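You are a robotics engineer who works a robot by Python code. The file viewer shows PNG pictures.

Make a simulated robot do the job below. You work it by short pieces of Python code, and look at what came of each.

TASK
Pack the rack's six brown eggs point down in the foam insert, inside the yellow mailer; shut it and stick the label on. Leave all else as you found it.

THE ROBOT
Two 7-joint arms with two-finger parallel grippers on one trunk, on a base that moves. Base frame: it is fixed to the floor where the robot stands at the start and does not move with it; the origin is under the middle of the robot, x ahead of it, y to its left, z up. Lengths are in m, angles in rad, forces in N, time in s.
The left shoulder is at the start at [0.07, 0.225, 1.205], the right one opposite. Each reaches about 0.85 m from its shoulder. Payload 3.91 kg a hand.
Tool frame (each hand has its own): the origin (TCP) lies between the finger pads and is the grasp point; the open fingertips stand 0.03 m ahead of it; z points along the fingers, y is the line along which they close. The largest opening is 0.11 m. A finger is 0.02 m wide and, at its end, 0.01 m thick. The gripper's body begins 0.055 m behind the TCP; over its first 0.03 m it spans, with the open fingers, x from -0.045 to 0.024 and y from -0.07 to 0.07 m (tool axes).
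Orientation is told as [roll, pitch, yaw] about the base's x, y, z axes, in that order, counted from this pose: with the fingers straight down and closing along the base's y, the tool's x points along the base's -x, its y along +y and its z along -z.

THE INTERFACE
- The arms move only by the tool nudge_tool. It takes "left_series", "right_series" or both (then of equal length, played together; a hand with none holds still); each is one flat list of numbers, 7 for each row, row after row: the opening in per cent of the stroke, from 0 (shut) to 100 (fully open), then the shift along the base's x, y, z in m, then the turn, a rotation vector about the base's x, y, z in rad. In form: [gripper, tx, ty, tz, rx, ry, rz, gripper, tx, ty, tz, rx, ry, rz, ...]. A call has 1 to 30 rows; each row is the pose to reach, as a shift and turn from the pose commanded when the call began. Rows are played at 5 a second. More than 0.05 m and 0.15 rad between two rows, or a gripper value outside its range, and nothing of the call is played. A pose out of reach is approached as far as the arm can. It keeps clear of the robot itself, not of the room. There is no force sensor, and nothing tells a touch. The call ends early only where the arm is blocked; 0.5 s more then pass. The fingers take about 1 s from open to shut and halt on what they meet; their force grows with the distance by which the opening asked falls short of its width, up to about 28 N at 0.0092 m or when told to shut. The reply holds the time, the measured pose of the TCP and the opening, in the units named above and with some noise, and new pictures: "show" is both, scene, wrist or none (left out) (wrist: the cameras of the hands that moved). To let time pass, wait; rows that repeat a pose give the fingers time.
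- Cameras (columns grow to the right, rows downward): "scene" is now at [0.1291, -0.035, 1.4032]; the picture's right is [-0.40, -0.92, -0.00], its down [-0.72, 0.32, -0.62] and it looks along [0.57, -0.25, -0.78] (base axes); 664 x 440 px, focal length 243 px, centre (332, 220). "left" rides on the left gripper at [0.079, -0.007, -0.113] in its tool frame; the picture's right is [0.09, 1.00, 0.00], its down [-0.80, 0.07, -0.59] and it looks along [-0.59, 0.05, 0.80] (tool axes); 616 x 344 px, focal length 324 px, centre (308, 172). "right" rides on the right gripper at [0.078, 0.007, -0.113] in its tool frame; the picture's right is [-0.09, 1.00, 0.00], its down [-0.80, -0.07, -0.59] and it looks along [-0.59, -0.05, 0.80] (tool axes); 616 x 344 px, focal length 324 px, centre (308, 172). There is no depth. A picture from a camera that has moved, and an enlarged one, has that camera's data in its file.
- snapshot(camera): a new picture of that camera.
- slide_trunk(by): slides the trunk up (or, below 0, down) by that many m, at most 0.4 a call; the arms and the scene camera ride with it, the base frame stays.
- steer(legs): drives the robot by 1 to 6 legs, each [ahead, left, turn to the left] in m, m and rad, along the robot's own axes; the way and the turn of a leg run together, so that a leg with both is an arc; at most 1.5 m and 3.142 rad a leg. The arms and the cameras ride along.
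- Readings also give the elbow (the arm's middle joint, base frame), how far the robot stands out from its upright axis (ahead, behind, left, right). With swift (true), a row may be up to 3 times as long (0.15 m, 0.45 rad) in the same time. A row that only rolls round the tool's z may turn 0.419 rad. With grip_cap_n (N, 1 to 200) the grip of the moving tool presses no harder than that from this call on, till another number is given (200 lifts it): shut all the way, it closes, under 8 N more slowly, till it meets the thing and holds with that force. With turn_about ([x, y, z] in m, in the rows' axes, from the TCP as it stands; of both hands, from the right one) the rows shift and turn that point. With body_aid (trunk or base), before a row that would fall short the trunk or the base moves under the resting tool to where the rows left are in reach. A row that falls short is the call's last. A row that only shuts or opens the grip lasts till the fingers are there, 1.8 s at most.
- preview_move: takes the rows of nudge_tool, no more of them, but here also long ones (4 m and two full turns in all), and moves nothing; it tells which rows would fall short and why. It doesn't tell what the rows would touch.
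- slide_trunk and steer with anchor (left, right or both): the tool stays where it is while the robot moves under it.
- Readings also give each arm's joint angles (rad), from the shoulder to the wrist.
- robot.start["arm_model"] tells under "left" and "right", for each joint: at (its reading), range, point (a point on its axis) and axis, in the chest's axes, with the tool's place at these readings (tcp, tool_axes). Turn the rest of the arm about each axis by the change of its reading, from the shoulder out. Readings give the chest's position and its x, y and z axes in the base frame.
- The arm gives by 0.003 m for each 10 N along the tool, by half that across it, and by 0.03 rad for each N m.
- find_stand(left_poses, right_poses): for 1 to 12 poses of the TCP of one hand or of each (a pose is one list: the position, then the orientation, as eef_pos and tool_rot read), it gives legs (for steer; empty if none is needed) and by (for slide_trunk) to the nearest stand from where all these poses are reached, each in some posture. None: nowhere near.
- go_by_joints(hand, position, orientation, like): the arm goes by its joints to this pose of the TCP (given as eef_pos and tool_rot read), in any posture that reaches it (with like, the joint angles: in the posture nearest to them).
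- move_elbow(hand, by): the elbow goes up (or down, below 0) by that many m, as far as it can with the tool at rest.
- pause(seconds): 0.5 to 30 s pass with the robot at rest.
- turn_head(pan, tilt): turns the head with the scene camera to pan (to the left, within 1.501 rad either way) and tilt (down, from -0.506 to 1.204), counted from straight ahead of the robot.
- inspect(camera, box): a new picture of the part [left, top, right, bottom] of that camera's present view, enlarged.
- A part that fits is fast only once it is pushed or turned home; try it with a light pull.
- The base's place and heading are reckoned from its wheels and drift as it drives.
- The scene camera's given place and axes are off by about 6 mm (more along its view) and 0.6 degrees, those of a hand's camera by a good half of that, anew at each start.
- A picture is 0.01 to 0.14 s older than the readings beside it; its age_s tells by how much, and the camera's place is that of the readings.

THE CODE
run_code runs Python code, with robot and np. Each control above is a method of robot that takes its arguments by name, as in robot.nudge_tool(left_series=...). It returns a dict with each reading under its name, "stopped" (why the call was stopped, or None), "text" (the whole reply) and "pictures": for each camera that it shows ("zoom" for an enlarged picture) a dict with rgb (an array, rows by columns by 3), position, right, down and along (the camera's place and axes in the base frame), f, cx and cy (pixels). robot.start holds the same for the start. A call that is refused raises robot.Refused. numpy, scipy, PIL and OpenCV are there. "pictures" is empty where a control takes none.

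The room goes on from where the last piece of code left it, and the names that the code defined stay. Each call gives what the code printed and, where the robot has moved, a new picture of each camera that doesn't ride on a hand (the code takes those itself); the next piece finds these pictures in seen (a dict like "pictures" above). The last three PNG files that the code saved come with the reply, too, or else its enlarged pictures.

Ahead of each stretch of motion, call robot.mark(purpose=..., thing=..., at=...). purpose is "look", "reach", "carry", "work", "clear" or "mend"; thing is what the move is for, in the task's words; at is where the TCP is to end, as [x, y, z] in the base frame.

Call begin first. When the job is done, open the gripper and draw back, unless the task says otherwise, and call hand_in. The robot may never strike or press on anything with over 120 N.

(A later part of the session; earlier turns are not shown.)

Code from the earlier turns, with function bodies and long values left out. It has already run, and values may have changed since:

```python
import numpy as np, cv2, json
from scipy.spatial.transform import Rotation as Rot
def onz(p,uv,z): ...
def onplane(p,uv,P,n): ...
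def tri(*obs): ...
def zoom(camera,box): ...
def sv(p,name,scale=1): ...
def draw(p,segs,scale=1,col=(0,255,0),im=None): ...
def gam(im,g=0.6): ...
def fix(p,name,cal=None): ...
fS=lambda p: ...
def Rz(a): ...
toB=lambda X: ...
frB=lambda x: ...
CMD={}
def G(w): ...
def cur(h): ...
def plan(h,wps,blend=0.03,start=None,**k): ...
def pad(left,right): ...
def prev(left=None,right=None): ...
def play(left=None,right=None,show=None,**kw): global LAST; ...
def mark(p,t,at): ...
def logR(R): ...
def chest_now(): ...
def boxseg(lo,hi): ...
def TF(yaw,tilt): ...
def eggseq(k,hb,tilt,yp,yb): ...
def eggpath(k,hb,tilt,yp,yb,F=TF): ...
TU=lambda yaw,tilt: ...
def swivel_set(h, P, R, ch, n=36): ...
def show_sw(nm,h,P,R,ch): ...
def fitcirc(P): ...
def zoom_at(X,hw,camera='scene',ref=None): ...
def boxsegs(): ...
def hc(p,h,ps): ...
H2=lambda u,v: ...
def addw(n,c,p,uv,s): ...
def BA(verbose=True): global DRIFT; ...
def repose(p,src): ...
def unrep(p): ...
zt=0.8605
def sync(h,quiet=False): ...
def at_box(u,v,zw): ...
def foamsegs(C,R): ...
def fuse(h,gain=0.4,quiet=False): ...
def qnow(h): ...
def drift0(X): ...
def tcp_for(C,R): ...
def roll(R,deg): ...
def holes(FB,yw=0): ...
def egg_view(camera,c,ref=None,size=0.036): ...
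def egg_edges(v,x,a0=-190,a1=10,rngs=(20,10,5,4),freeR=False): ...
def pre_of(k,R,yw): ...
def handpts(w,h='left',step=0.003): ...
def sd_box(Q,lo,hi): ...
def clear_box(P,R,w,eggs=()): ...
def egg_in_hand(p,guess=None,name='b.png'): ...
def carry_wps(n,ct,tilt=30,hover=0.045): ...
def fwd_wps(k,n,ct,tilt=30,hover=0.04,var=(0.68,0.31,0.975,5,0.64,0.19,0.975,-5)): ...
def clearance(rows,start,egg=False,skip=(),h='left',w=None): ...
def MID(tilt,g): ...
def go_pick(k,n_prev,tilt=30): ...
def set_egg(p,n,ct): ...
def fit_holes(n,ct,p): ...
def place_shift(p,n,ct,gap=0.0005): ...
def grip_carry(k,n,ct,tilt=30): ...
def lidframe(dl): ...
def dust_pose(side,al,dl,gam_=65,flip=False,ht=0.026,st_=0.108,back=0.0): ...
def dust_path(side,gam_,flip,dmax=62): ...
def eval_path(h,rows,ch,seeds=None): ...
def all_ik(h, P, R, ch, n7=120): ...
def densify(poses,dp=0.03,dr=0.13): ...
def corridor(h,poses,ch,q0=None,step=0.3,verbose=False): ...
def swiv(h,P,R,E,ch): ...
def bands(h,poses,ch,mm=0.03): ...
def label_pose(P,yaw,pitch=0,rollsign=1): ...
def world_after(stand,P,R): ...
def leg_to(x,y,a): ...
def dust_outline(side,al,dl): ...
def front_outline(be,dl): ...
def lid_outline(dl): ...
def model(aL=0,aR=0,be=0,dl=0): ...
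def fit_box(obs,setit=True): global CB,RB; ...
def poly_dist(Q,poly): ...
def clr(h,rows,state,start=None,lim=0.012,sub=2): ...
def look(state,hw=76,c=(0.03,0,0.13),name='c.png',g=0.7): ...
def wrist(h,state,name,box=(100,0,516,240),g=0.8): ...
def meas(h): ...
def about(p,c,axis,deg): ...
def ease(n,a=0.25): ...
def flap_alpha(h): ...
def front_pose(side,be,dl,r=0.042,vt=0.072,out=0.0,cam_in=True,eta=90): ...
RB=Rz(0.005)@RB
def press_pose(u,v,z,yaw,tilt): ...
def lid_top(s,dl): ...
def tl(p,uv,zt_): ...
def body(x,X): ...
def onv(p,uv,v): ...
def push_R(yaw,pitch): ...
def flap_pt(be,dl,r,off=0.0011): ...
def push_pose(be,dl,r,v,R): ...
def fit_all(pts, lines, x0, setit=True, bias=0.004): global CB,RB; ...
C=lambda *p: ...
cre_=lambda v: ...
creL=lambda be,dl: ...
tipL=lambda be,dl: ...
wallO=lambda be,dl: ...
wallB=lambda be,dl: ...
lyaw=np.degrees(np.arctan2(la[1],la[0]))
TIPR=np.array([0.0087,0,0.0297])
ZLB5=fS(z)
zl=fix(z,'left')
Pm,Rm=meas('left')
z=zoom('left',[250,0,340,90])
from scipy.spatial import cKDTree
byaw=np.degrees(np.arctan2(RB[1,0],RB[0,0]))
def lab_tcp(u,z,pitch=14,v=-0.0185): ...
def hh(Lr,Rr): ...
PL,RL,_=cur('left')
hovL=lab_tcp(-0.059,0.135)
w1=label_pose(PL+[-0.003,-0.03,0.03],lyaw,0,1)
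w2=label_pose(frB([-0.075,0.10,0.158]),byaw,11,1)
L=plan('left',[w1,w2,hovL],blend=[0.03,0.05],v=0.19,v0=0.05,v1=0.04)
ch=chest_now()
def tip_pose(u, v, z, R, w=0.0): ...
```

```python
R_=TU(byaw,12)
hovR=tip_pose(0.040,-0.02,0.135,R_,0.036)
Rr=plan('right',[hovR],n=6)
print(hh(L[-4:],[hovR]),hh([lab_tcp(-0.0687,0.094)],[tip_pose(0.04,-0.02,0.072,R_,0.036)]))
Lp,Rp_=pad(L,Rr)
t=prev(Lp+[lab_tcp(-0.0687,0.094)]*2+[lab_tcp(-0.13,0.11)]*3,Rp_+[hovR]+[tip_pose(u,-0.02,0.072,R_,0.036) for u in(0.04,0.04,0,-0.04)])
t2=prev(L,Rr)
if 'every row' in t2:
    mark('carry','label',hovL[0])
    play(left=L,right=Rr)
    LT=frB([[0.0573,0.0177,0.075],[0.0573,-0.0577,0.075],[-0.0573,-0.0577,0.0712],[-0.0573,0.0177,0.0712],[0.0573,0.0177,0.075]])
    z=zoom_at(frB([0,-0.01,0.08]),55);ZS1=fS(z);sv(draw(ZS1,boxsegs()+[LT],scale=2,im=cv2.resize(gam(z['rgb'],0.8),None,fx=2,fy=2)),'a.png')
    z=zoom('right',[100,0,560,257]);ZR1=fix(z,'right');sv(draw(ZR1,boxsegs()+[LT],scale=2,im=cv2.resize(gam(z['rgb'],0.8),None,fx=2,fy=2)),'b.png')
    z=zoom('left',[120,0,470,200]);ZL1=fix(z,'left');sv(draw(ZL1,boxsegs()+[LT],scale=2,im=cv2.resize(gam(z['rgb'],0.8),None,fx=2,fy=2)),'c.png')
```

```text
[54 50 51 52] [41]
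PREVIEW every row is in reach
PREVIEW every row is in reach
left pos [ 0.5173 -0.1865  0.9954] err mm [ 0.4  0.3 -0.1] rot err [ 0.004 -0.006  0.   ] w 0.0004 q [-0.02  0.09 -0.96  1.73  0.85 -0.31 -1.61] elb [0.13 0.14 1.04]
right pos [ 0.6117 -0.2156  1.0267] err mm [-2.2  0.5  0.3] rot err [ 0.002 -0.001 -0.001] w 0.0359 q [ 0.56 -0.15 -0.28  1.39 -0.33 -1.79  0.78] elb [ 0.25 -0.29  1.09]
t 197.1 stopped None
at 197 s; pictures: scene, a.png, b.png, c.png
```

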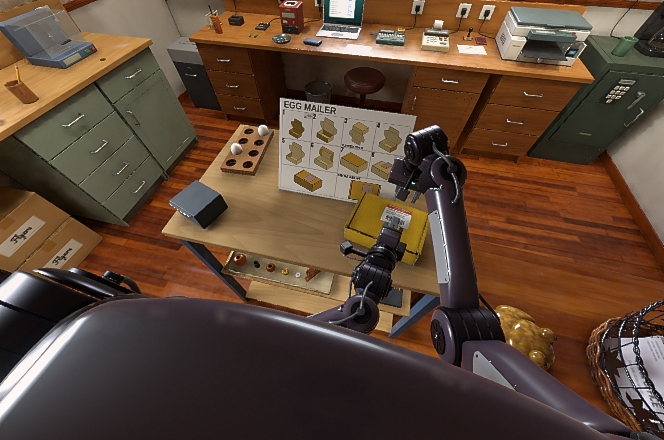

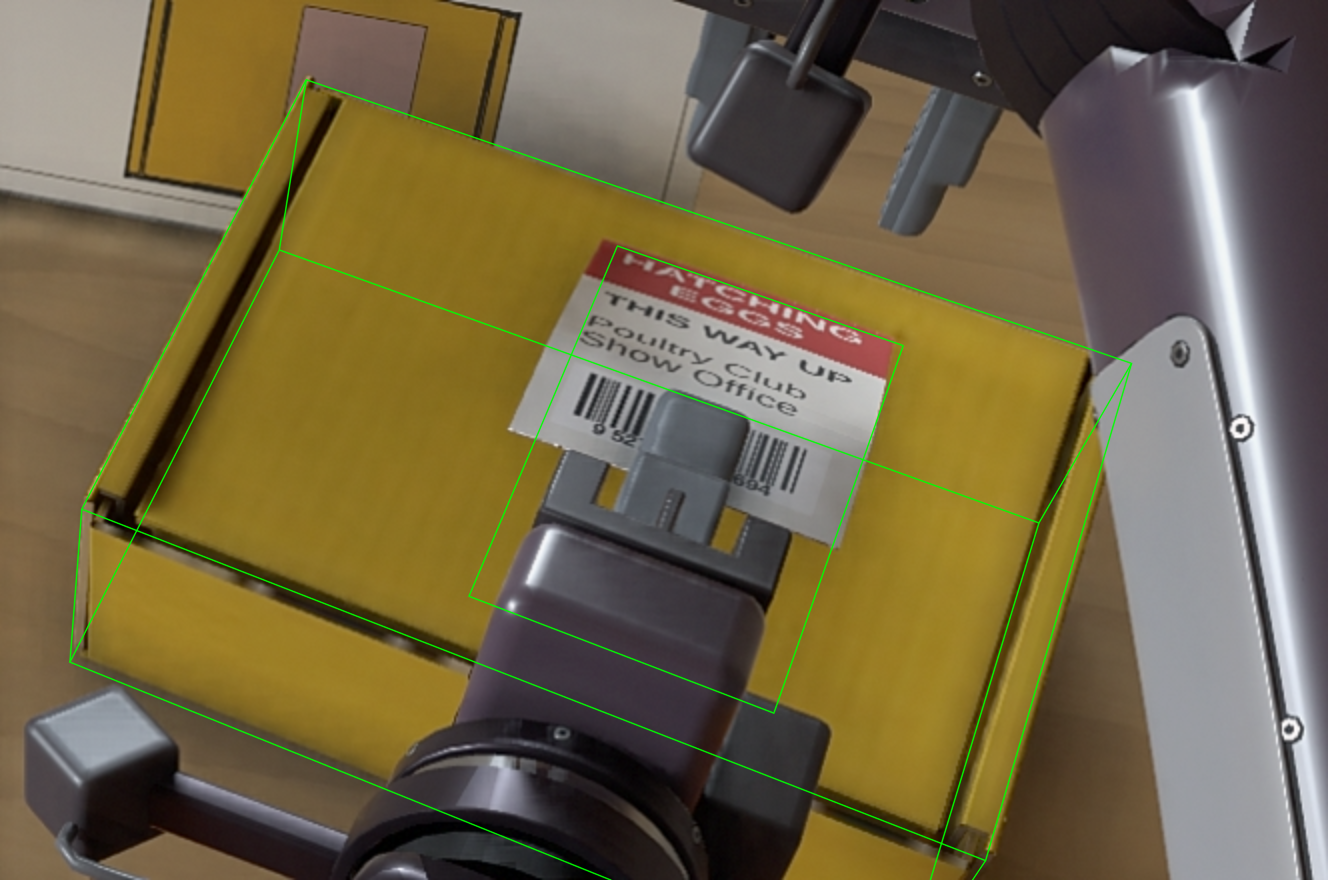

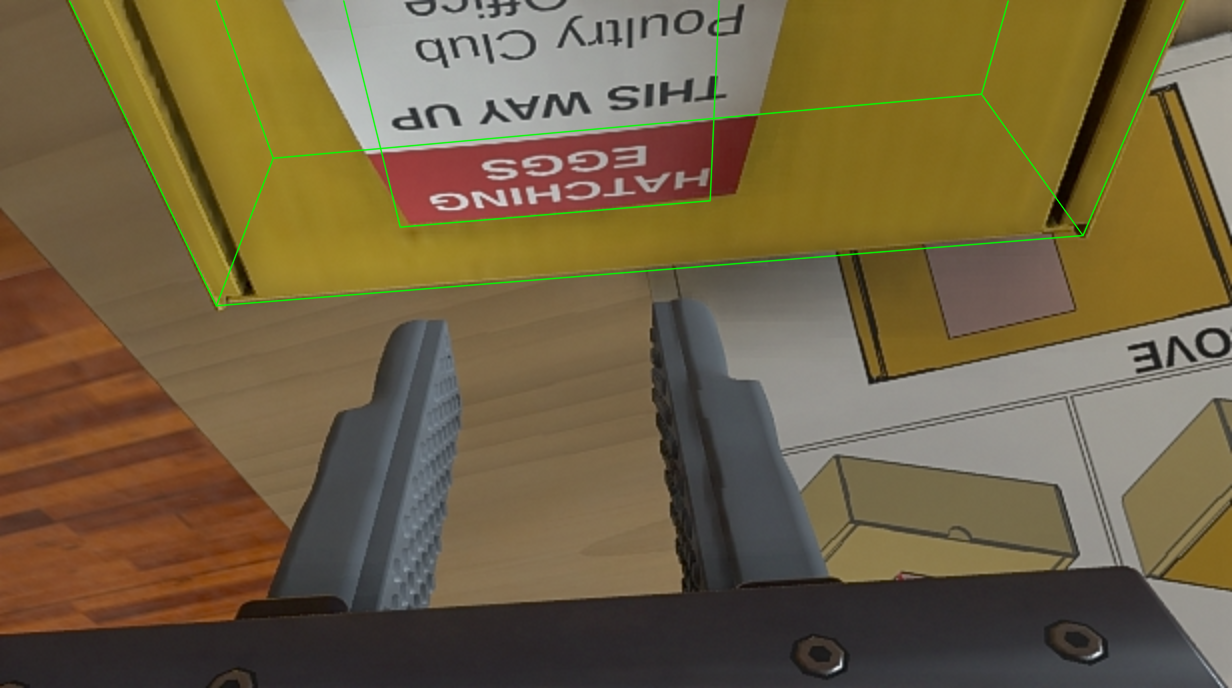

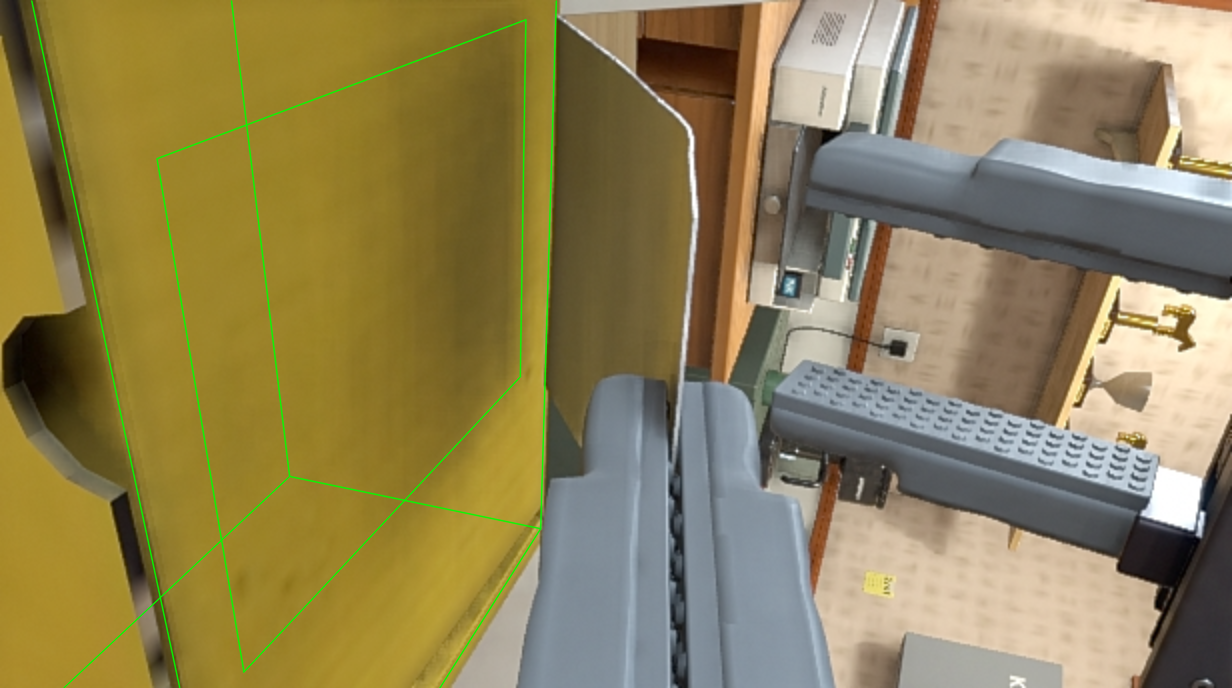

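```python
XL,e=tri((ZS1,H2(601,239)),(ZR1,H2(738,193)),(ZL1,H2(559,14)));print('farL',toB(XL).round(4),e)
XR,e=tri((ZS1,H2(897,340)),(ZR1,H2(411,224)),(ZL1,H2(546,388)));print('farR',toB(XR).round(4),e)
Pm,Rm=meas('left');print('tcp',toB(Pm).round(4),toB(CMD['left']['P']).round(4))
print('near',toB(onz(ZS1,H2(508,429),Pm[2]-0.0032)).round(4),toB(onz(ZS1,H2(840,549),Pm[2]-0.0032)).round(4))
print('box corners: scene',[toB(onz(ZS1,H2(*uv),zt+0.075)).round(4) for uv in[(309,77),(84,503),(991,852)]],'right',[toB(onz(ZR1,H2(*uv),zt+0.075)).round(4) for uv in[(219,308),(1084,237)]])
# front wall top in the left camera
for uv in[(22,0),(85,305),(127,498),(170,688)]:
    print(toB(onplane(ZL1,H2(*uv),frB([-0.0741,0,0]),RB[:,0])).round(4),toB(onz(ZL1,H2(*uv),zt+0.075)).round(4))
print('notch',toB(onz(ZL1,H2(85,305),zt+0.075)).round(4),toB(onz(ZL1,H2(127,498),zt+0.075)).round(4))
```

```text
farL [0.0496 0.0216 0.0845] [0.0002, 0.0008, 0.0009]
farR [ 0.0509 -0.0547  0.0836] [0.0007, 0.0018, 0.0012]
tcp [-0.0595 -0.0191  0.1348] [-0.059  -0.0185  0.135 ]
near [-0.0502  0.0205  0.1316] [-0.0497 -0.0557  0.1316]
box corners: scene [array([0.0775, 0.111 , 0.075 ]), array([-0.0744,  0.1115,  0.075 ]), array([-0.0736, -0.1119,  0.075 ])] right [array([ 0.0771, -0.1109,  0.075 ]), array([0.0768, 0.1117, 0.075 ])]
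[-0.0741  0.0357  0.0722] [-0.0775  0.0364  0.075 ]
[-0.0741  0.0067  0.0717] [-0.0781  0.0087  0.075 ]
[-0.0741 -0.0173  0.0715] [-0.0782 -0.0142  0.075 ]
[-0.0741 -0.047   0.0717] [-0.0781 -0.0428  0.075 ]
notch [-0.0781  0.0087  0.075 ] [-0.0782 -0.0142  0.075 ]
at 197 s; pictures: none, as the robot has not moved
```

```python
fuse('left',0.5);fuse('right',0.5)
def lab2(u,z,g=0): 
    p=label_pose(frB([u,-0.0213,z]),byaw-0.1,14,1);return (p[0],p[1],g)
L=[lab2(-0.057,0.132),lab2(-0.0545,0.1265),lab2(-0.057,0.120),lab2(-0.060,0.112),lab2(-0.063,0.104),lab2(-0.0645,0.097),lab2(-0.065,0.0935),lab2(-0.065,0.0928)]
zs=[0.135,0.133,0.128,0.120,0.111,0.101,0.092,0.084,0.078,0.074,0.0715]
Rr=[tip_pose(0.040,-0.020,z_,R_,0.036) for z_ in zs]
print(hh(L,Rr));t=prev(L,Rr)
if 'every row' in t:
    mark('work','label',Rr[-1][0])
    play(left=L,right=Rr)
    Pm,Rm=meas('right');print('right tip',toB(Pm+Rm@TIPR).round(4))
    z=zoom_at(frB([0,-0.01,0.08]),55);ZS1=fS(z);sv(draw(ZS1,boxsegs()+[LT],scale=2,im=cv2.resize(gam(z['rgb'],0.8),None,fx=2,fy=2)),'a.png')
    z=zoom('right',[100,0,560,257]);ZR1=fix(z,'right');sv(draw(ZR1,[LT],scale=2,im=cv2.resize(gam(z['rgb'],0.8),None,fx=2,fy=2)),'b.png')
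    z=zoom('left',[200,0,450,170]);ZL1=fix(z,'left');sv(cv2.resize(gam(z['rgb'],0.8),None,fx=2,fy=2),'c.png')
```

```text
fuse left cam [-1.3 -0.9 -0.3] read [ 0.4  0.3 -0.1] [ 0.004 -0.006  0.002]
fuse right cam [-0.8  0.1  0.3] read [-2.2  0.5  0.3] [ 0.001 -0.001 -0.   ]
[54 57 59 60 60 58 54 48 43 40 39]
PREVIEW every row is in reach
left pos [ 0.5088 -0.1867  0.9521] err mm [-1.6  1.1 -1.2] rot err [ 0.002  0.001 -0.004] w 0.0004 q [-0.03  0.1  -0.96  1.62  0.8  -0.23 -1.52] elb [0.13 0.14 1.04]
right pos [ 0.6128 -0.2157  0.9701] err mm [-1.1  0.4  7.2] rot err [ 0.    -0.003  0.002] w 0.0359 q [ 0.53 -0.1  -0.33  1.29 -0.31 -1.64  0.8 ] elb [ 0.23 -0.3   1.09]
t 199.6 stopped None
right tip [ 0.0392 -0.0203  0.0773]
at 200 s; pictures: scene, a.png, b.png, c.png
```

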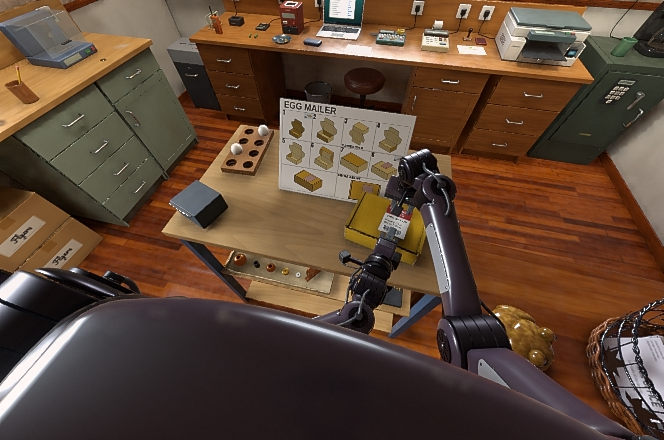

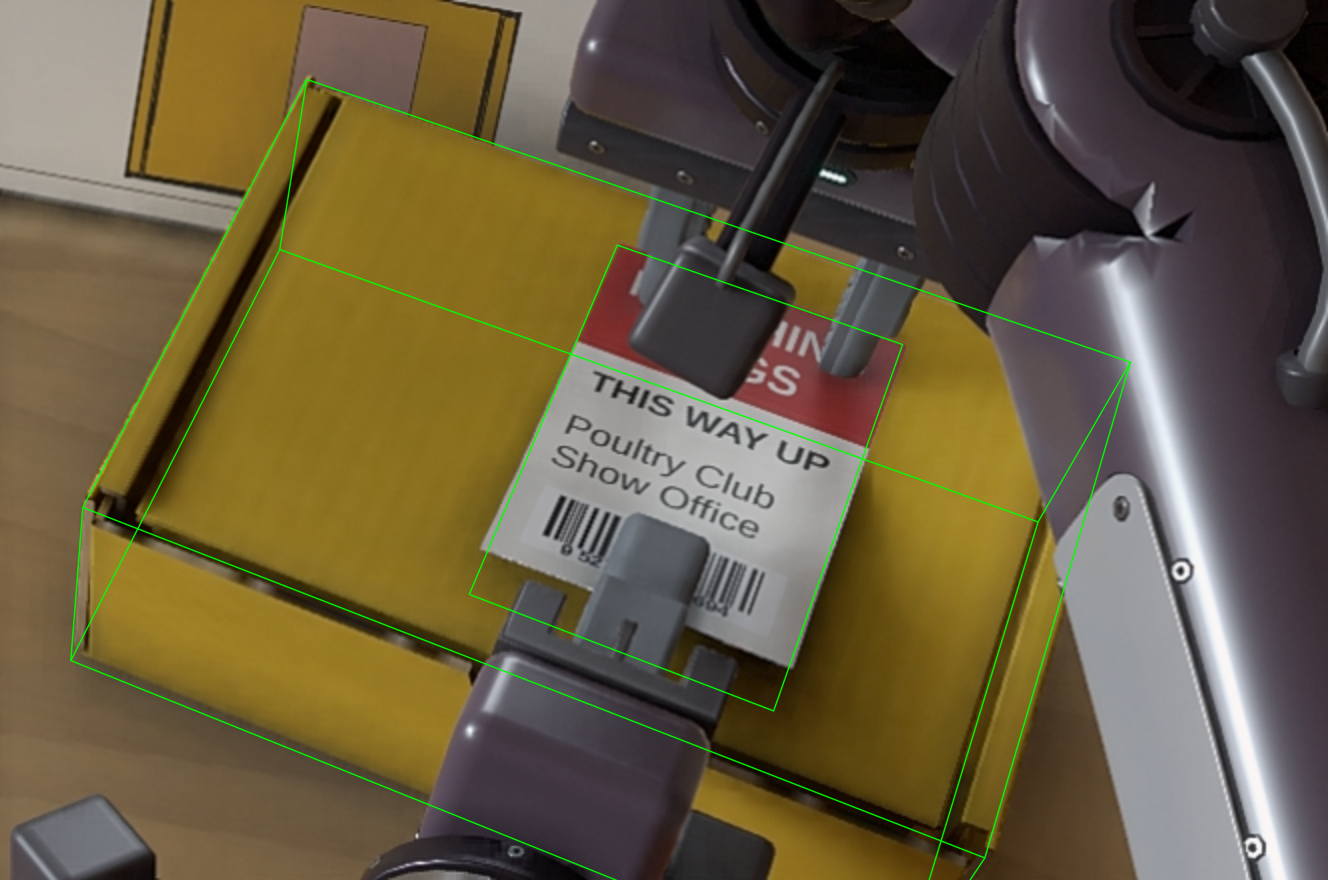

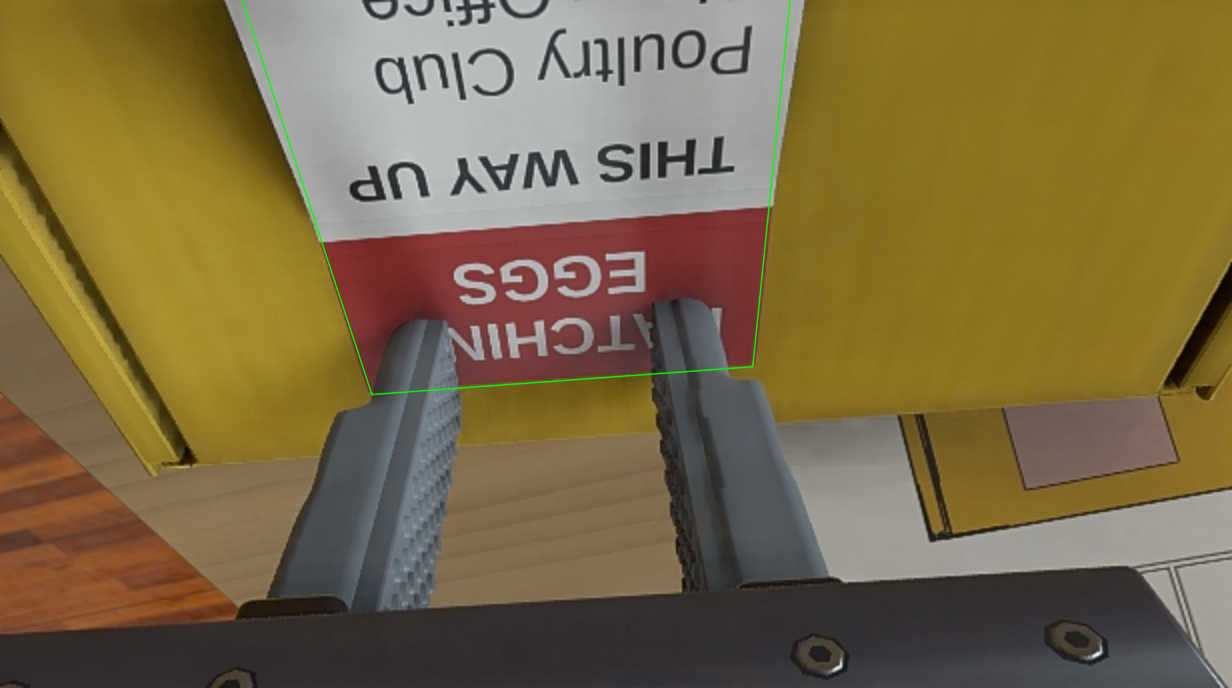

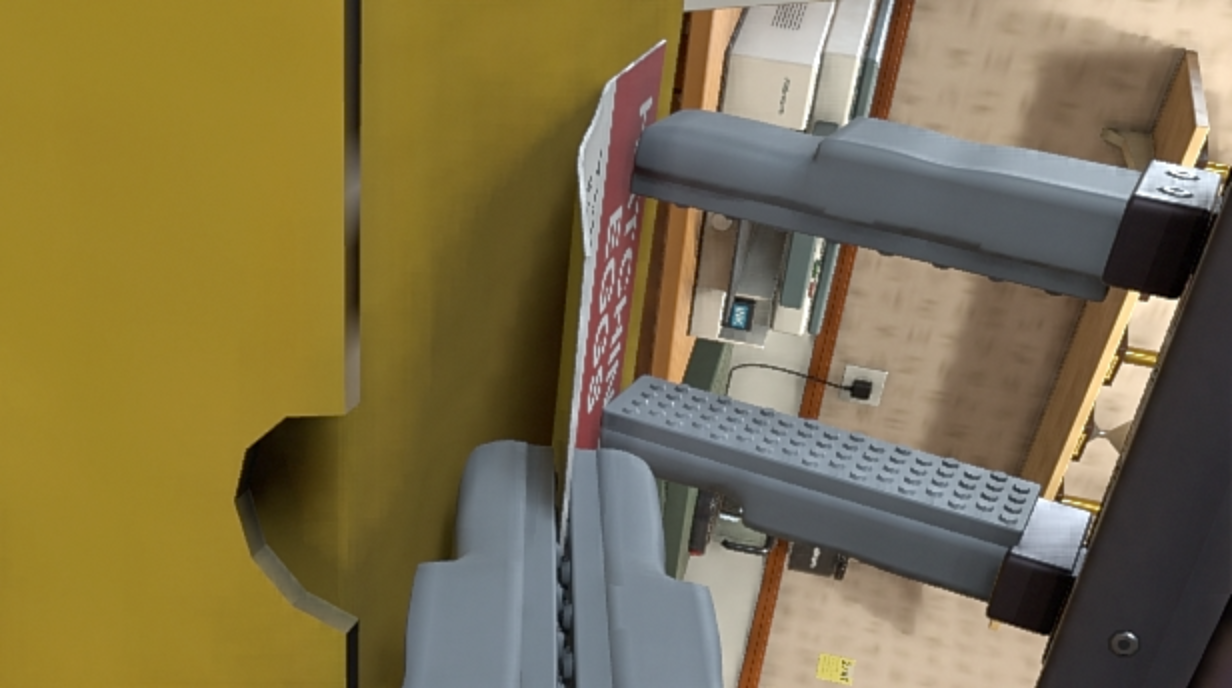

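```python
P,R,g=cur('left')
P1=P+[0,0,0.003]+0.0004*RB[:,0]
g1=G(0.007)
w1=(P1-0.036*R[:,2]+[0,0,0.0],R,g1)
w2=(frB([-0.135,0.03,0.135]),R,G(0.02))
w3=label_pose([0.43,0.14,1.06],-12,20,1);w3=(w3[0],w3[1],G(0.06))
rows=[(P1,R,0),(P1,R,g1)]+plan('left',[w1,w2,w3],blend=[0.012,0.04],start=(P1,R,g1),v=0.2,v0=0.03,v1=0.05,acc=0.25)
print(len(rows),hh(rows,[cur('right')]));clr('left',rows[2:],(91,91,90,91.9),start=rows[1],lim=0.03)
t=prev(rows)
if 'every row' in t:
    mark('clear','label',w3[0])
    play(left=rows)
    z=zoom_at(frB([0,-0.01,0.08]),55);ZS1=fS(z);sv(draw(ZS1,[LT],scale=2,im=cv2.resize(gam(z['rgb'],0.8),None,fx=2,fy=2)),'a.png')
    z=zoom('right',[100,0,560,257]);ZR1=fix(z,'right');sv(draw(ZR1,[LT],scale=2,im=cv2.resize(gam(z['rgb'],0.8),None,fx=2,fy=2)),'b.png')
    r=robot.snapshot(camera='left');sv(cv2.resize(r['pictures']['left']['rgb'],None,fx=2,fy=2),'c.png')
```

```text
15 [ 36  36  44  61  52  48  70 104 142 177 207 234 255 272 285]
clear left {'body': (1.8, 0), 'front': (6.8, 0), 'lid': (5.2, 0)}
PREVIEW every row is in reach
left pos [0.4293 0.1406 1.0601] err mm [-0.7  0.6  0.1] rot err [-0.003  0.004 -0.005] w 0.0596 q [-0.76  1.61 -0.59  2.48  1.15 -0.39 -0.8 ] elb [0.18 0.43 1.33]
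t 204.5 stopped None
at 205 s; pictures: scene, a.png, b.png, c.png
```

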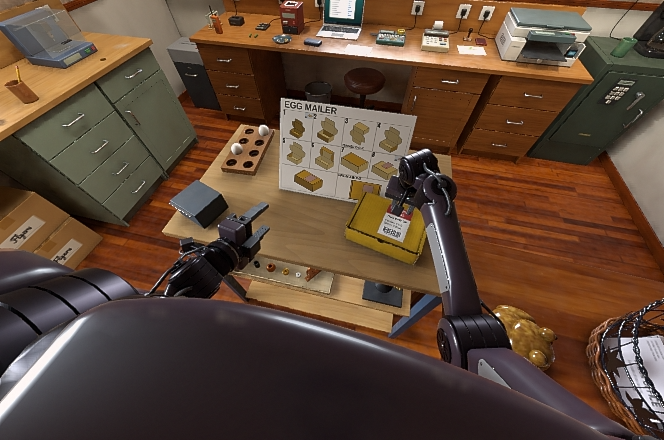

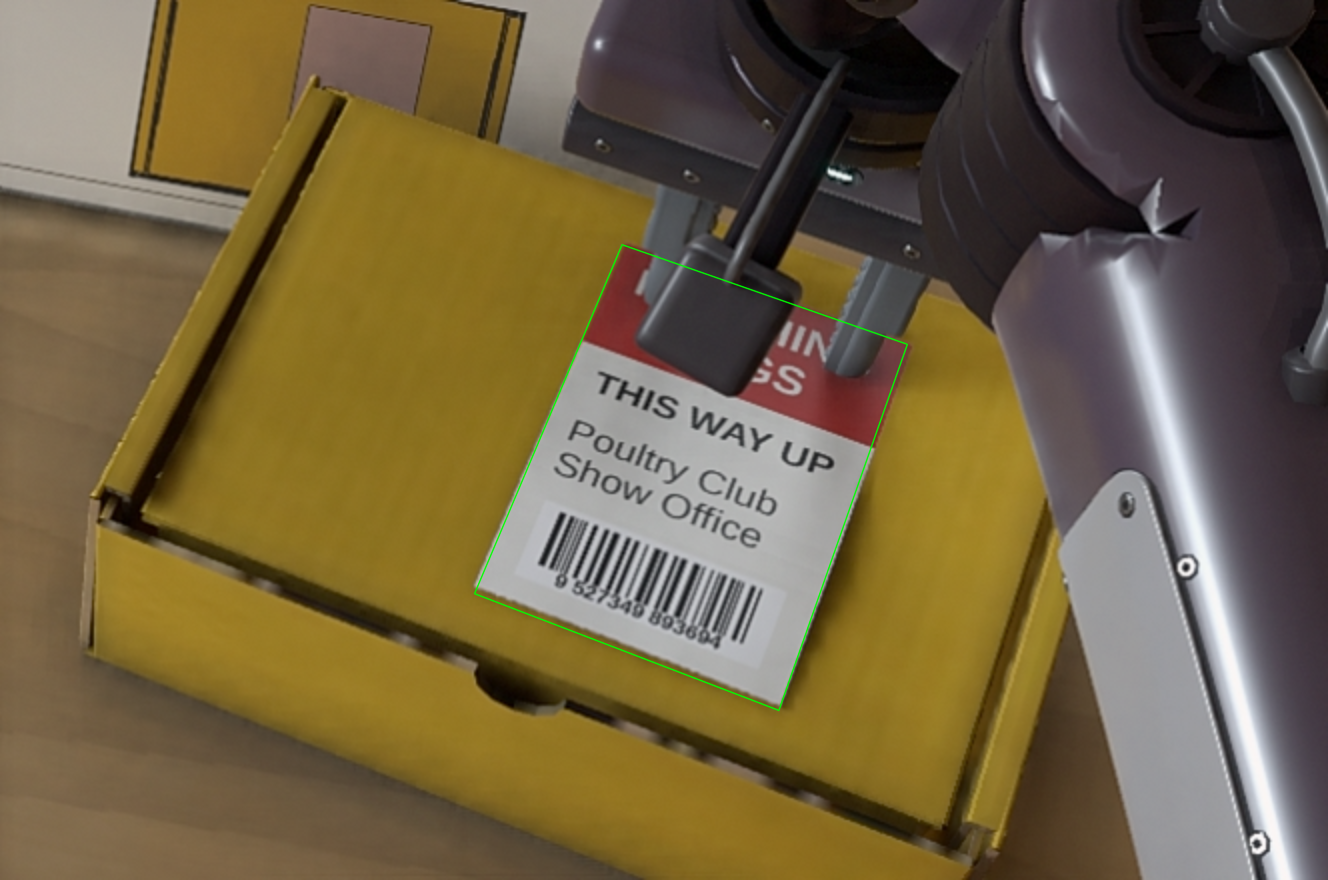

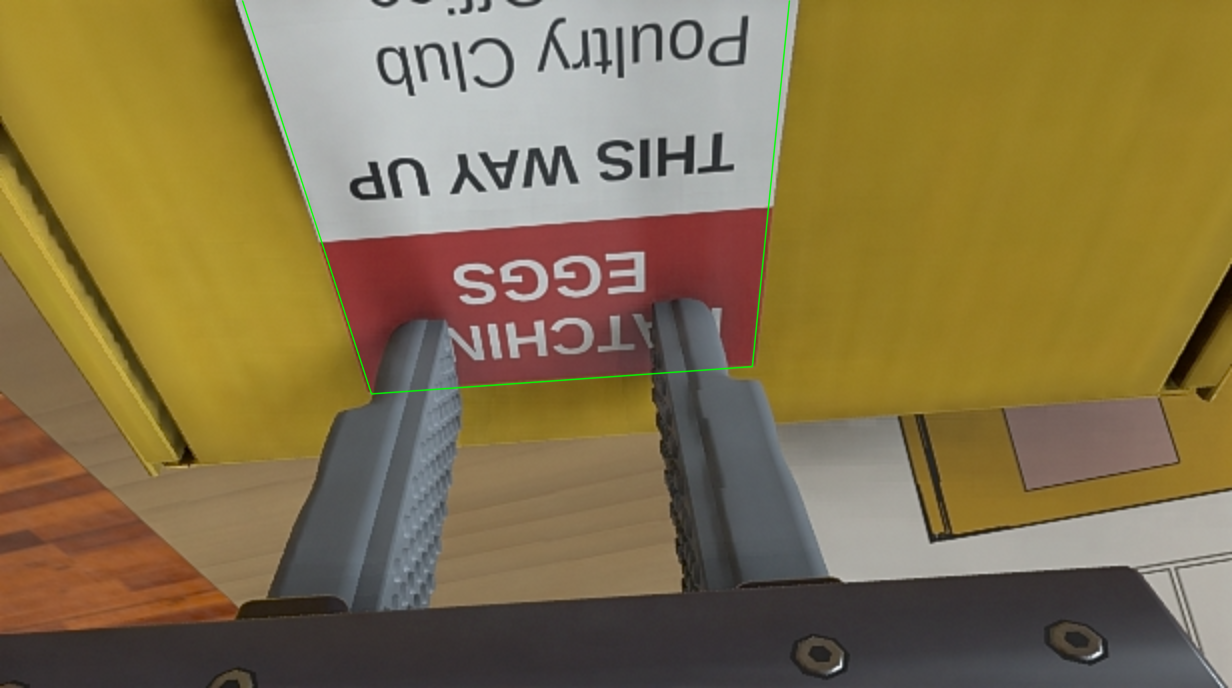

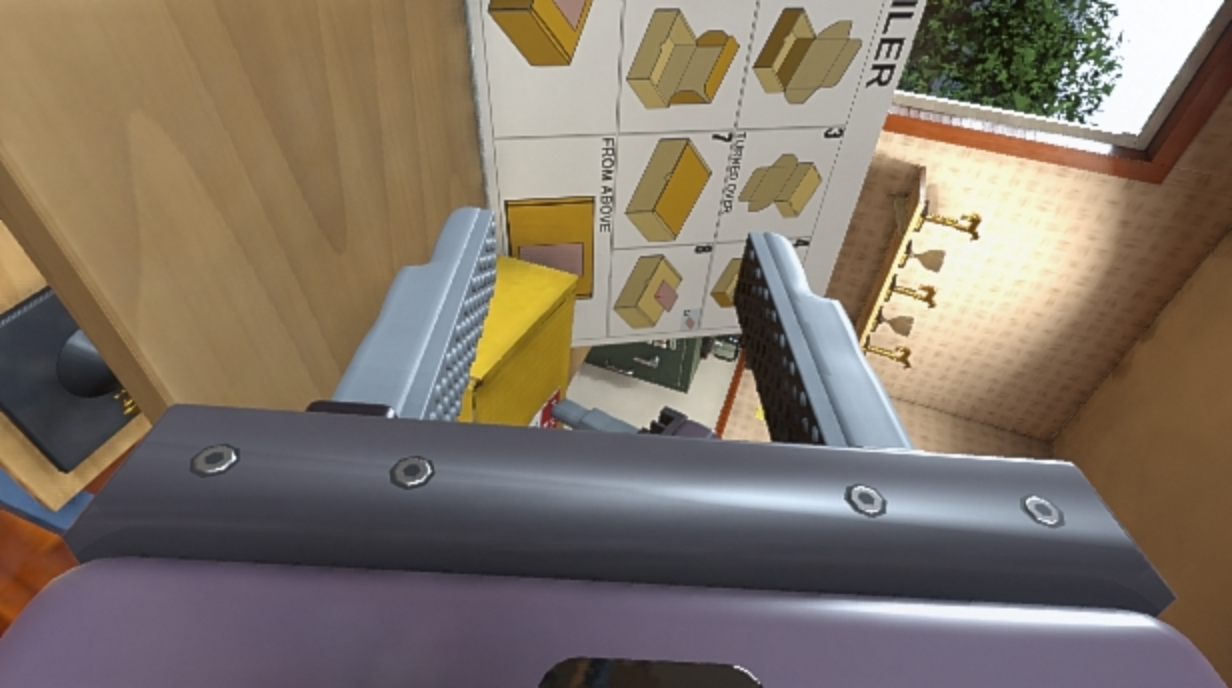

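```python
def dab(u0,z0,u1,z1,w=0.036):
    zs=0.0885
    return [tip_pose(u0,-0.020,0.080,R_,w),tip_pose(u0+0.15*(u1-u0),-0.020,zs-0.001,R_,w),tip_pose(u0+0.55*(u1-u0),-0.020,zs+0.002,R_,w),tip_pose(u0+0.92*(u1-u0),-0.020,zs-0.002,R_,w),tip_pose(u1,-0.020,z1+0.008,R_,w),tip_pose(u1,-0.020,z1+0.003,R_,w),tip_pose(u1,-0.020,z1,R_,w)]
d1=dab(0.04,0.0715,0.0,0.0715);d2=dab(0.0,0.0715,-0.042,0.0697)
t=prev(None,d1+d2)
if 'every row' in t:
    mark('work','label',d1[-1][0]);play(right=d1)
    Pm,Rm=meas('right');print('right tip',toB(Pm+Rm@TIPR).round(4),'deflection',(Pm-CMD['right']['P']).round(4))
    z=zoom('right',[100,0,560,257]);ZR1=fix(z,'right');sv(draw(ZR1,[LT],scale=2,im=cv2.resize(gam(z['rgb'],0.8),None,fx=2,fy=2)),'c.png')
    mark('work','label',d2[-1][0]);play(right=d2)
    Pm,Rm=meas('right');print('right tip',toB(Pm+Rm@TIPR).round(4),'deflection',(Pm-CMD['right']['P']).round(4))
    z=zoom_at(frB([0,-0.01,0.08]),55);ZS1=fS(z);sv(draw(ZS1,[LT],scale=2,im=cv2.resize(gam(z['rgb'],0.8),None,fx=2,fy=2)),'a.png')
    z=zoom('right',[100,0,560,257]);ZR1=fix(z,'right');sv(cv2.resize(gam(z['rgb'],0.8),None,fx=2,fy=2),'b.png')
```

```text
PREVIEW every row is in reach
right pos [ 0.5747 -0.205   0.9678] err mm [-0.7  0.1  4.9] rot err [ 0.001 -0.001  0.   ] w 0.0359 q [ 0.41 -0.09 -0.37  1.46 -0.31 -1.69  0.82] elb [ 0.21 -0.3   1.07]
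t 206.2 stopped None
right tip [-0.0001 -0.0198  0.0756] deflection [-0.0001  0.0002  0.0041]
right pos [ 0.5356 -0.1938  0.9661] err mm [ 0.5 -0.2  5. ] rot err [ 0.    -0.003  0.   ] w 0.036 q [ 0.3  -0.06 -0.42  1.61 -0.3  -1.73  0.86] elb [ 0.17 -0.31  1.06]
t 207.9 stopped None
right tip [-0.0412 -0.0202  0.0739] deflection [ 0.0007 -0.0004  0.0042]
at 208 s; pictures: scene, c.png, a.png, b.png
```

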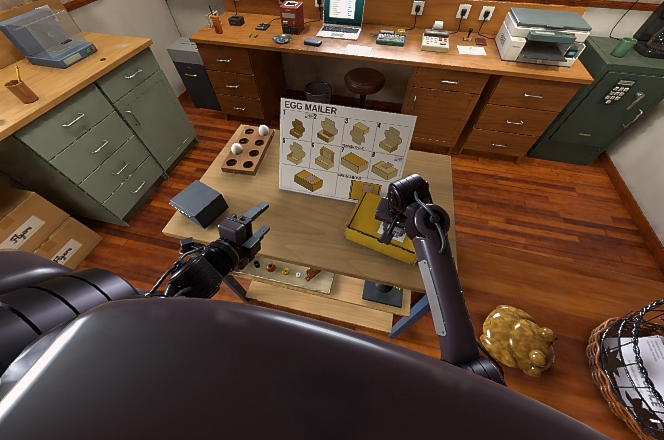

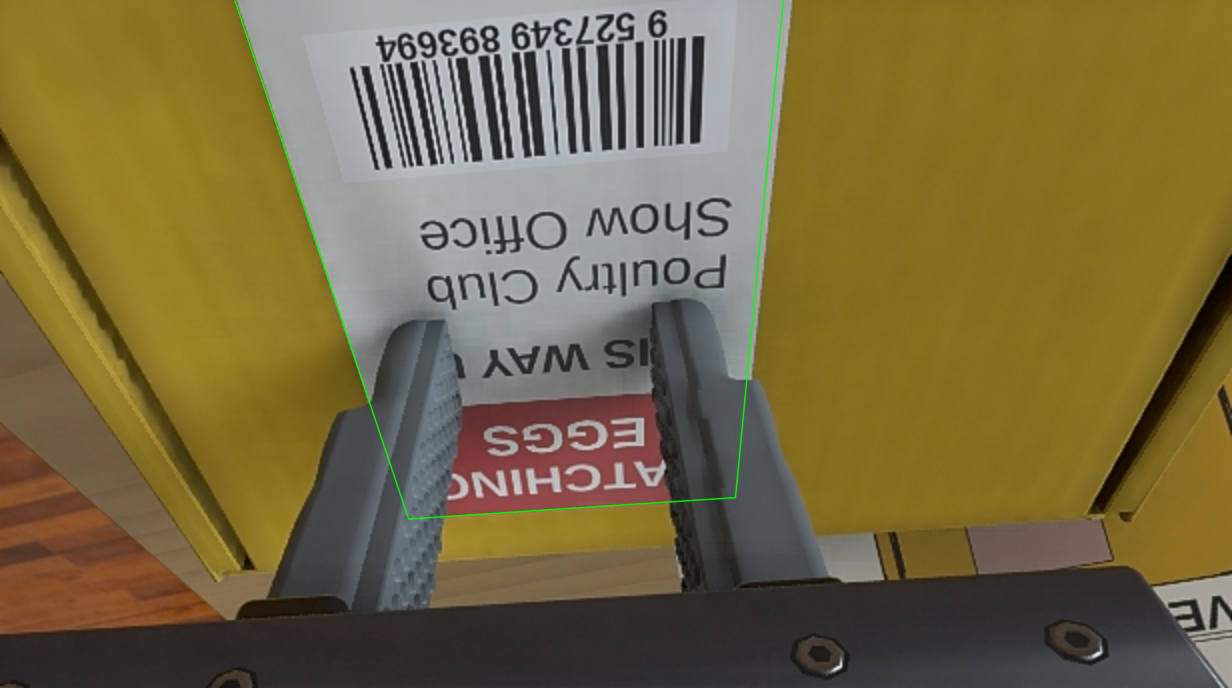

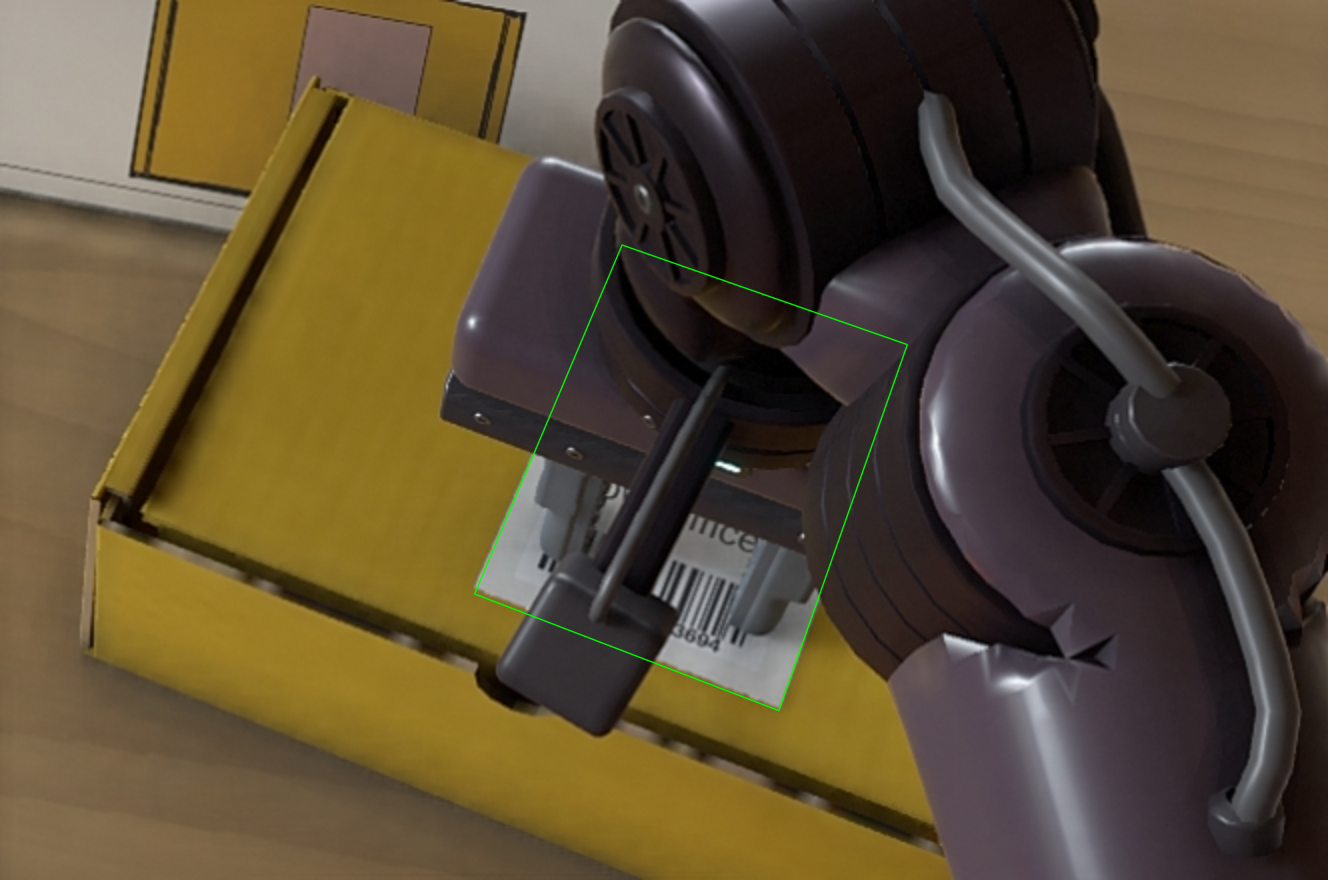

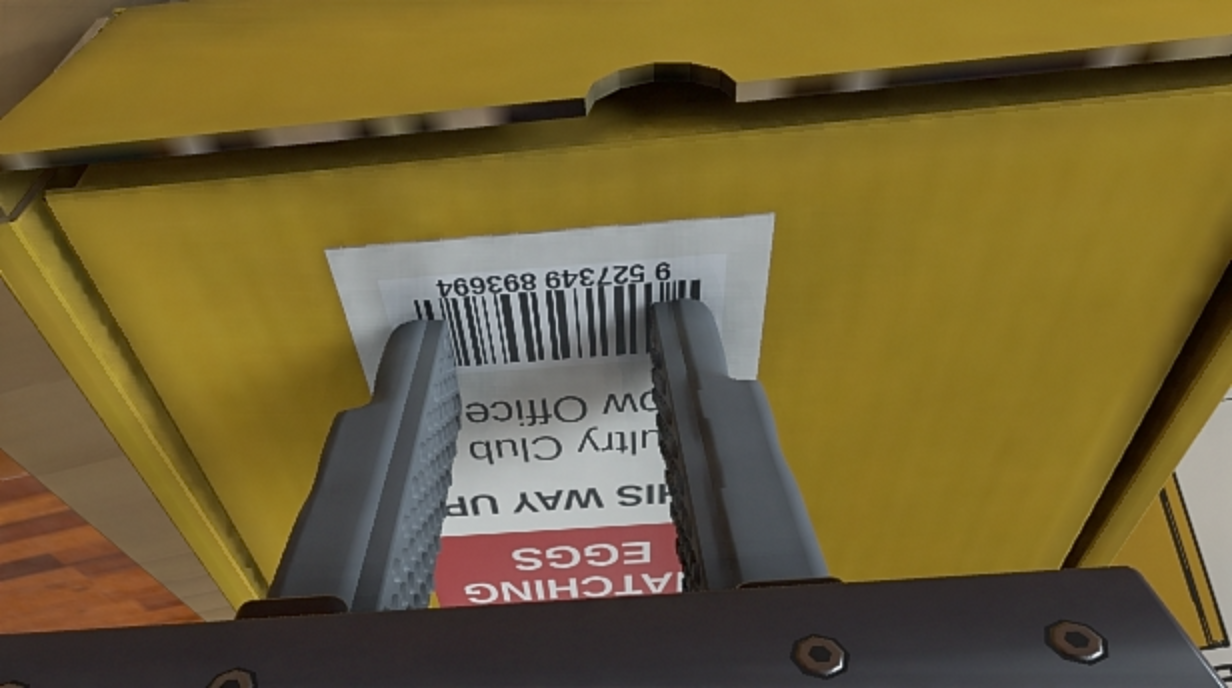

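```python
P,R,g=cur('right')
fin=(frB([-0.115,-0.175,0.165]),TU(byaw+48,52),G(0.06))
w1=(P+[0,0,0.04],R,g)
rows=plan('right',[w1,fin],blend=0.025,v=0.18,v0=0.04,v1=0.05)
print(len(rows),fin[0]);clr('right',rows[1:],(91,91,90,91.9),start=rows[0],lim=0.05)
t=prev(None,rows)
if 'every row' in t:
    mark('clear','yellow mailer',fin[0])
    play(right=rows)
    z=zoom_at(frB([0,-0.0,0.05]),60);ZS1=fS(z);sv(cv2.resize(gam(z['rgb'],0.8),None,fx=2,fy=2),'a.png')
    r=robot.snapshot(camera='right');sv(cv2.resize(gam(r['pictures']['right']['rgb'],0.8),None,fx=2,fy=2),'c.png')
    z=zoom_at(frB([0,-0.02,0.075]),75,camera='right');sv(cv2.resize(gam(z['rgb'],0.8),None,fx=2,fy=2),'b.png')
```

```text
11 [ 0.41994113 -0.32179739  1.0255    ]
clear right {'body': (22.6, 0), 'dR': (43.5, 2), 'front': (38.0, 0), 'lid': (26.0, 0)}
PREVIEW right hand would fall short: row 7, 8, 9, 10, 11 (row 7: the arm would meet the robot's body; short by 0.021 m and 0.122 rad; another posture of the arm reaches the last pose; with body_aid the robot looks for a place from which the rows are in reach)
at 208 s; pictures: scene
```

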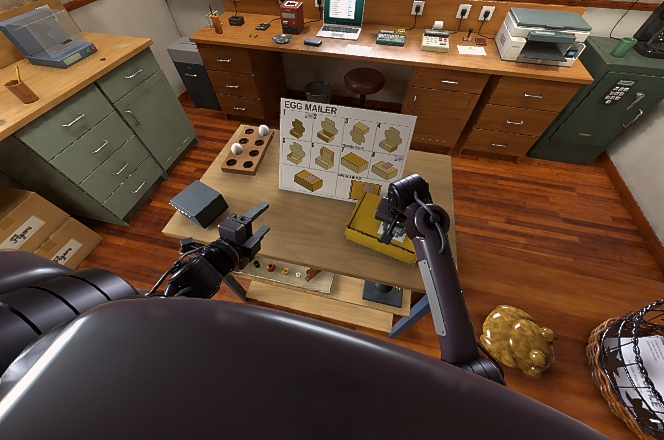

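```python
P,R,g=cur('right')
w1=(P+[0,0,0.04],R,g)
opts=[]
for pb,dy,tl_ in(([-0.04,-0.22,0.17],60,45),([0.0,-0.23,0.17],70,45),([-0.06,-0.22,0.18],40,35),([-0.06,-0.22,0.20],20,25),([-0.05,-0.24,0.18],55,35),([-0.08,-0.22,0.20],0,20)):
    fin=(frB(pb),TU(byaw+dy,tl_),G(0.06))
    Rm_=Rot.from_rotvec(0.25*logR(fin[1]@R.T)).as_matrix()@R
    w2=(frB([-0.035,-0.13,0.165]),Rm_,G(0.05))
    rows=plan('right',[w1,w2,fin],blend=[0.025,0.04],v=0.18,v0=0.04,v1=0.05)
    print(pb,dy,tl_,len(rows),fin[0].round(3));t=prev(None,rows);opts.append((rows,'every row' in t))
```

```text
[-0.04, -0.22, 0.17] 60 45 12 [ 0.48  -0.386  1.03 ]
PREVIEW right hand would fall short: row 4, 5, 6, 7, 8, 9, 10, 11, 12 (row 4: the arm would meet the robot's body; short by 0.012 m and 0.035 rad; another posture of the arm reaches the last pose; with body_aid the robot looks for a place from which the rows are in reach)
[0.0, -0.23, 0.17] 70 45 13 [ 0.515 -0.406  1.03 ]
PREVIEW right hand would fall short: row 4, 5, 6, 7, 8, 9, 10, 11, 12, 13 (row 4: the arm would meet the robot's body; short by 0.021 m and 0.07 rad; another posture of the arm reaches the last pose; with body_aid the robot looks for a place from which the rows are in reach)
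[-0.06, -0.22, 0.18] 40 35 10 [ 0.46 -0.38  1.04]
PREVIEW right hand would fall short: row 5, 6, 7, 8, 9, 10 (row 5: the arm would meet the robot's body; short by 0.034 m and 0.105 rad; another posture of the arm reaches the last pose; with body_aid the robot looks for a place from which the rows are in reach)
[-0.06, -0.22, 0.2] 20 25 9 [ 0.46 -0.38  1.06]
PREVIEW right hand would fall short: row 5, 6, 7, 8, 9 (row 5: the arm would meet the robot's body; short by 0.019 m and 0.035 rad; another posture of the arm reaches the last pose; with body_aid the robot looks for a place from which the rows are in reach)
[-0.05, -0.24, 0.18] 55 35 12 [ 0.465 -0.402  1.04 ]
PREVIEW right hand would fall short: row 5, 6, 7, 8, 9, 10, 11, 12 (row 5: the arm would meet the robot's body; short by 0.032 m and 0.105 rad; another posture of the arm reaches the last pose; with body_aid the robot looks for a place from which the rows are in reach)
[-0.08, -0.22, 0.2] 0 20 9 [ 0.441 -0.375  1.06 ]
PREVIEW right hand would fall short: row 6, 7, 8, 9 (row 6: the arm would meet the robot's body; short by 0.01 m and 0.0 rad; another posture of the arm reaches the last pose; with body_aid the robot looks for a place from which the rows are in reach)
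at 208 s; pictures: scene
```

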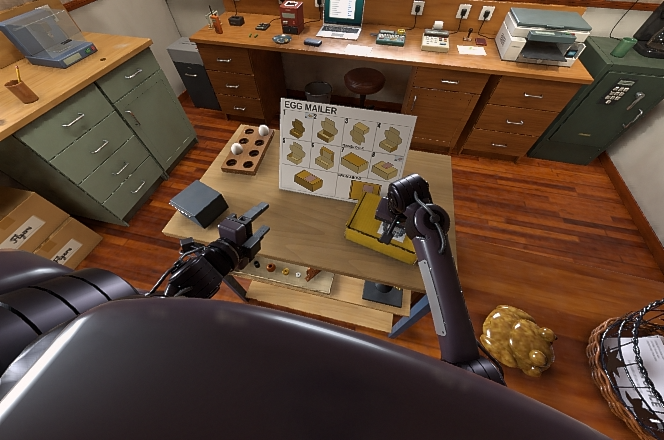

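```python
opts=[]
for pb,dy,tl_ in(([-0.13,-0.03,0.19],10,55),([-0.13,-0.05,0.20],0,60),([-0.12,-0.0,0.19],25,50),([-0.10,-0.10,0.21],-10,50),([-0.06,-0.18,0.22],-10,40),([-0.04,-0.02,0.23],0,30)):
    fin=(frB(pb),TU(byaw+dy,tl_),G(0.06))
    rows=plan('right',[w1,fin],blend=0.025,v=0.18,v0=0.04,v1=0.05)
    print(pb,dy,tl_,len(rows),fin[0].round(3));t=prev(None,rows);opts.append((rows,'every row' in t))
```

```text
[-0.13, -0.03, 0.19] 10 55 9 [ 0.445 -0.178  1.05 ]
PREVIEW every row is in reach
[-0.13, -0.05, 0.2] 0 60 9 [ 0.44  -0.198  1.06 ]
PREVIEW every row is in reach
[-0.12, -0.0, 0.19] 25 50 9 [ 0.463 -0.152  1.05 ]
PREVIEW every row is in reach
[-0.1, -0.1, 0.21] -10 50 8 [ 0.455 -0.254  1.07 ]
PREVIEW every row is in reach
[-0.06, -0.18, 0.22] -10 40 8 [ 0.471 -0.342  1.08 ]
PREVIEW every row is in reach
[-0.04, -0.02, 0.23] 0 30 6 [ 0.535 -0.193  1.09 ]
PREVIEW every row is in reach
at 208 s; pictures: scene
```

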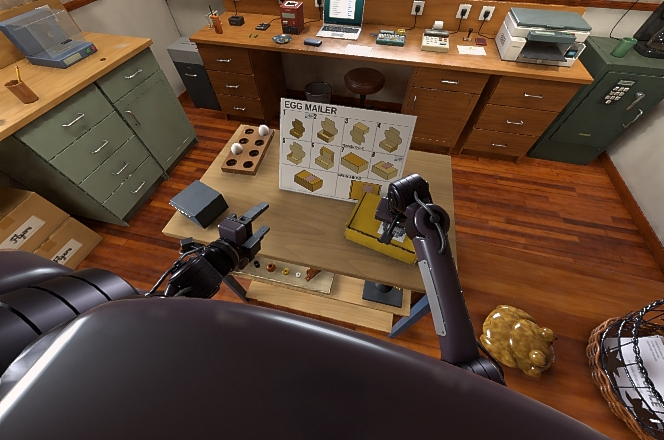

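```python
best=opts[4][0]
for pb,dy,tl_ in(([-0.10,-0.17,0.20],8,50),([-0.10,-0.17,0.21],0,50),([-0.09,-0.17,0.21],-8,48)):
    fin=(frB(pb),TU(byaw+dy,tl_),G(0.06))
    rows=plan('right',[w1,fin],blend=0.025,v=0.18,v0=0.04,v1=0.05)
    if 'every row' in prev(None,rows): best=rows;print(pb,dy,tl_);break
if clr('right',best[1:],(91,91,90,91.9),start=best[0],lim=0.05)>0.012:
    mark('clear','yellow mailer',best[-1][0])
    play(right=best)
    z=zoom_at(frB([0,-0.0,0.05]),62);ZS1=fS(z);sv(cv2.resize(gam(z['rgb'],0.8),None,fx=2,fy=2),'a.png')
    z=zoom_at(frB([0,-0.02,0.075]),130,camera='right');ZR1=fix(z,'right');sv(cv2.resize(gam(z['rgb'],0.8)[::-1,::-1],None,fx=2,fy=2),'b.png')
    z=zoom('scene',[150,90,470,302]);sv(cv2.resize(gam(z['rgb'],0.9),None,fx=2,fy=2),'c.png');ZALL=fS(z)
```

```text
PREVIEW every row is in reach
[-0.1, -0.17, 0.2] 8 50
clear right {'body': (23.7, 0), 'front': (39.1, 0), 'lid': (27.1, 0)}
right pos [ 0.4373 -0.3198  1.0627] err mm [1.6 1.3 2.2] rot err [-0.005  0.    -0.007] w 0.0627 q [ 0.02  1.02 -0.6   2.44 -0.1  -1.23  1.22] elb [ 0.05 -0.57  1.17]
t 210.2 stopped None
at 210 s; pictures: scene, a.png, b.png, c.png
```

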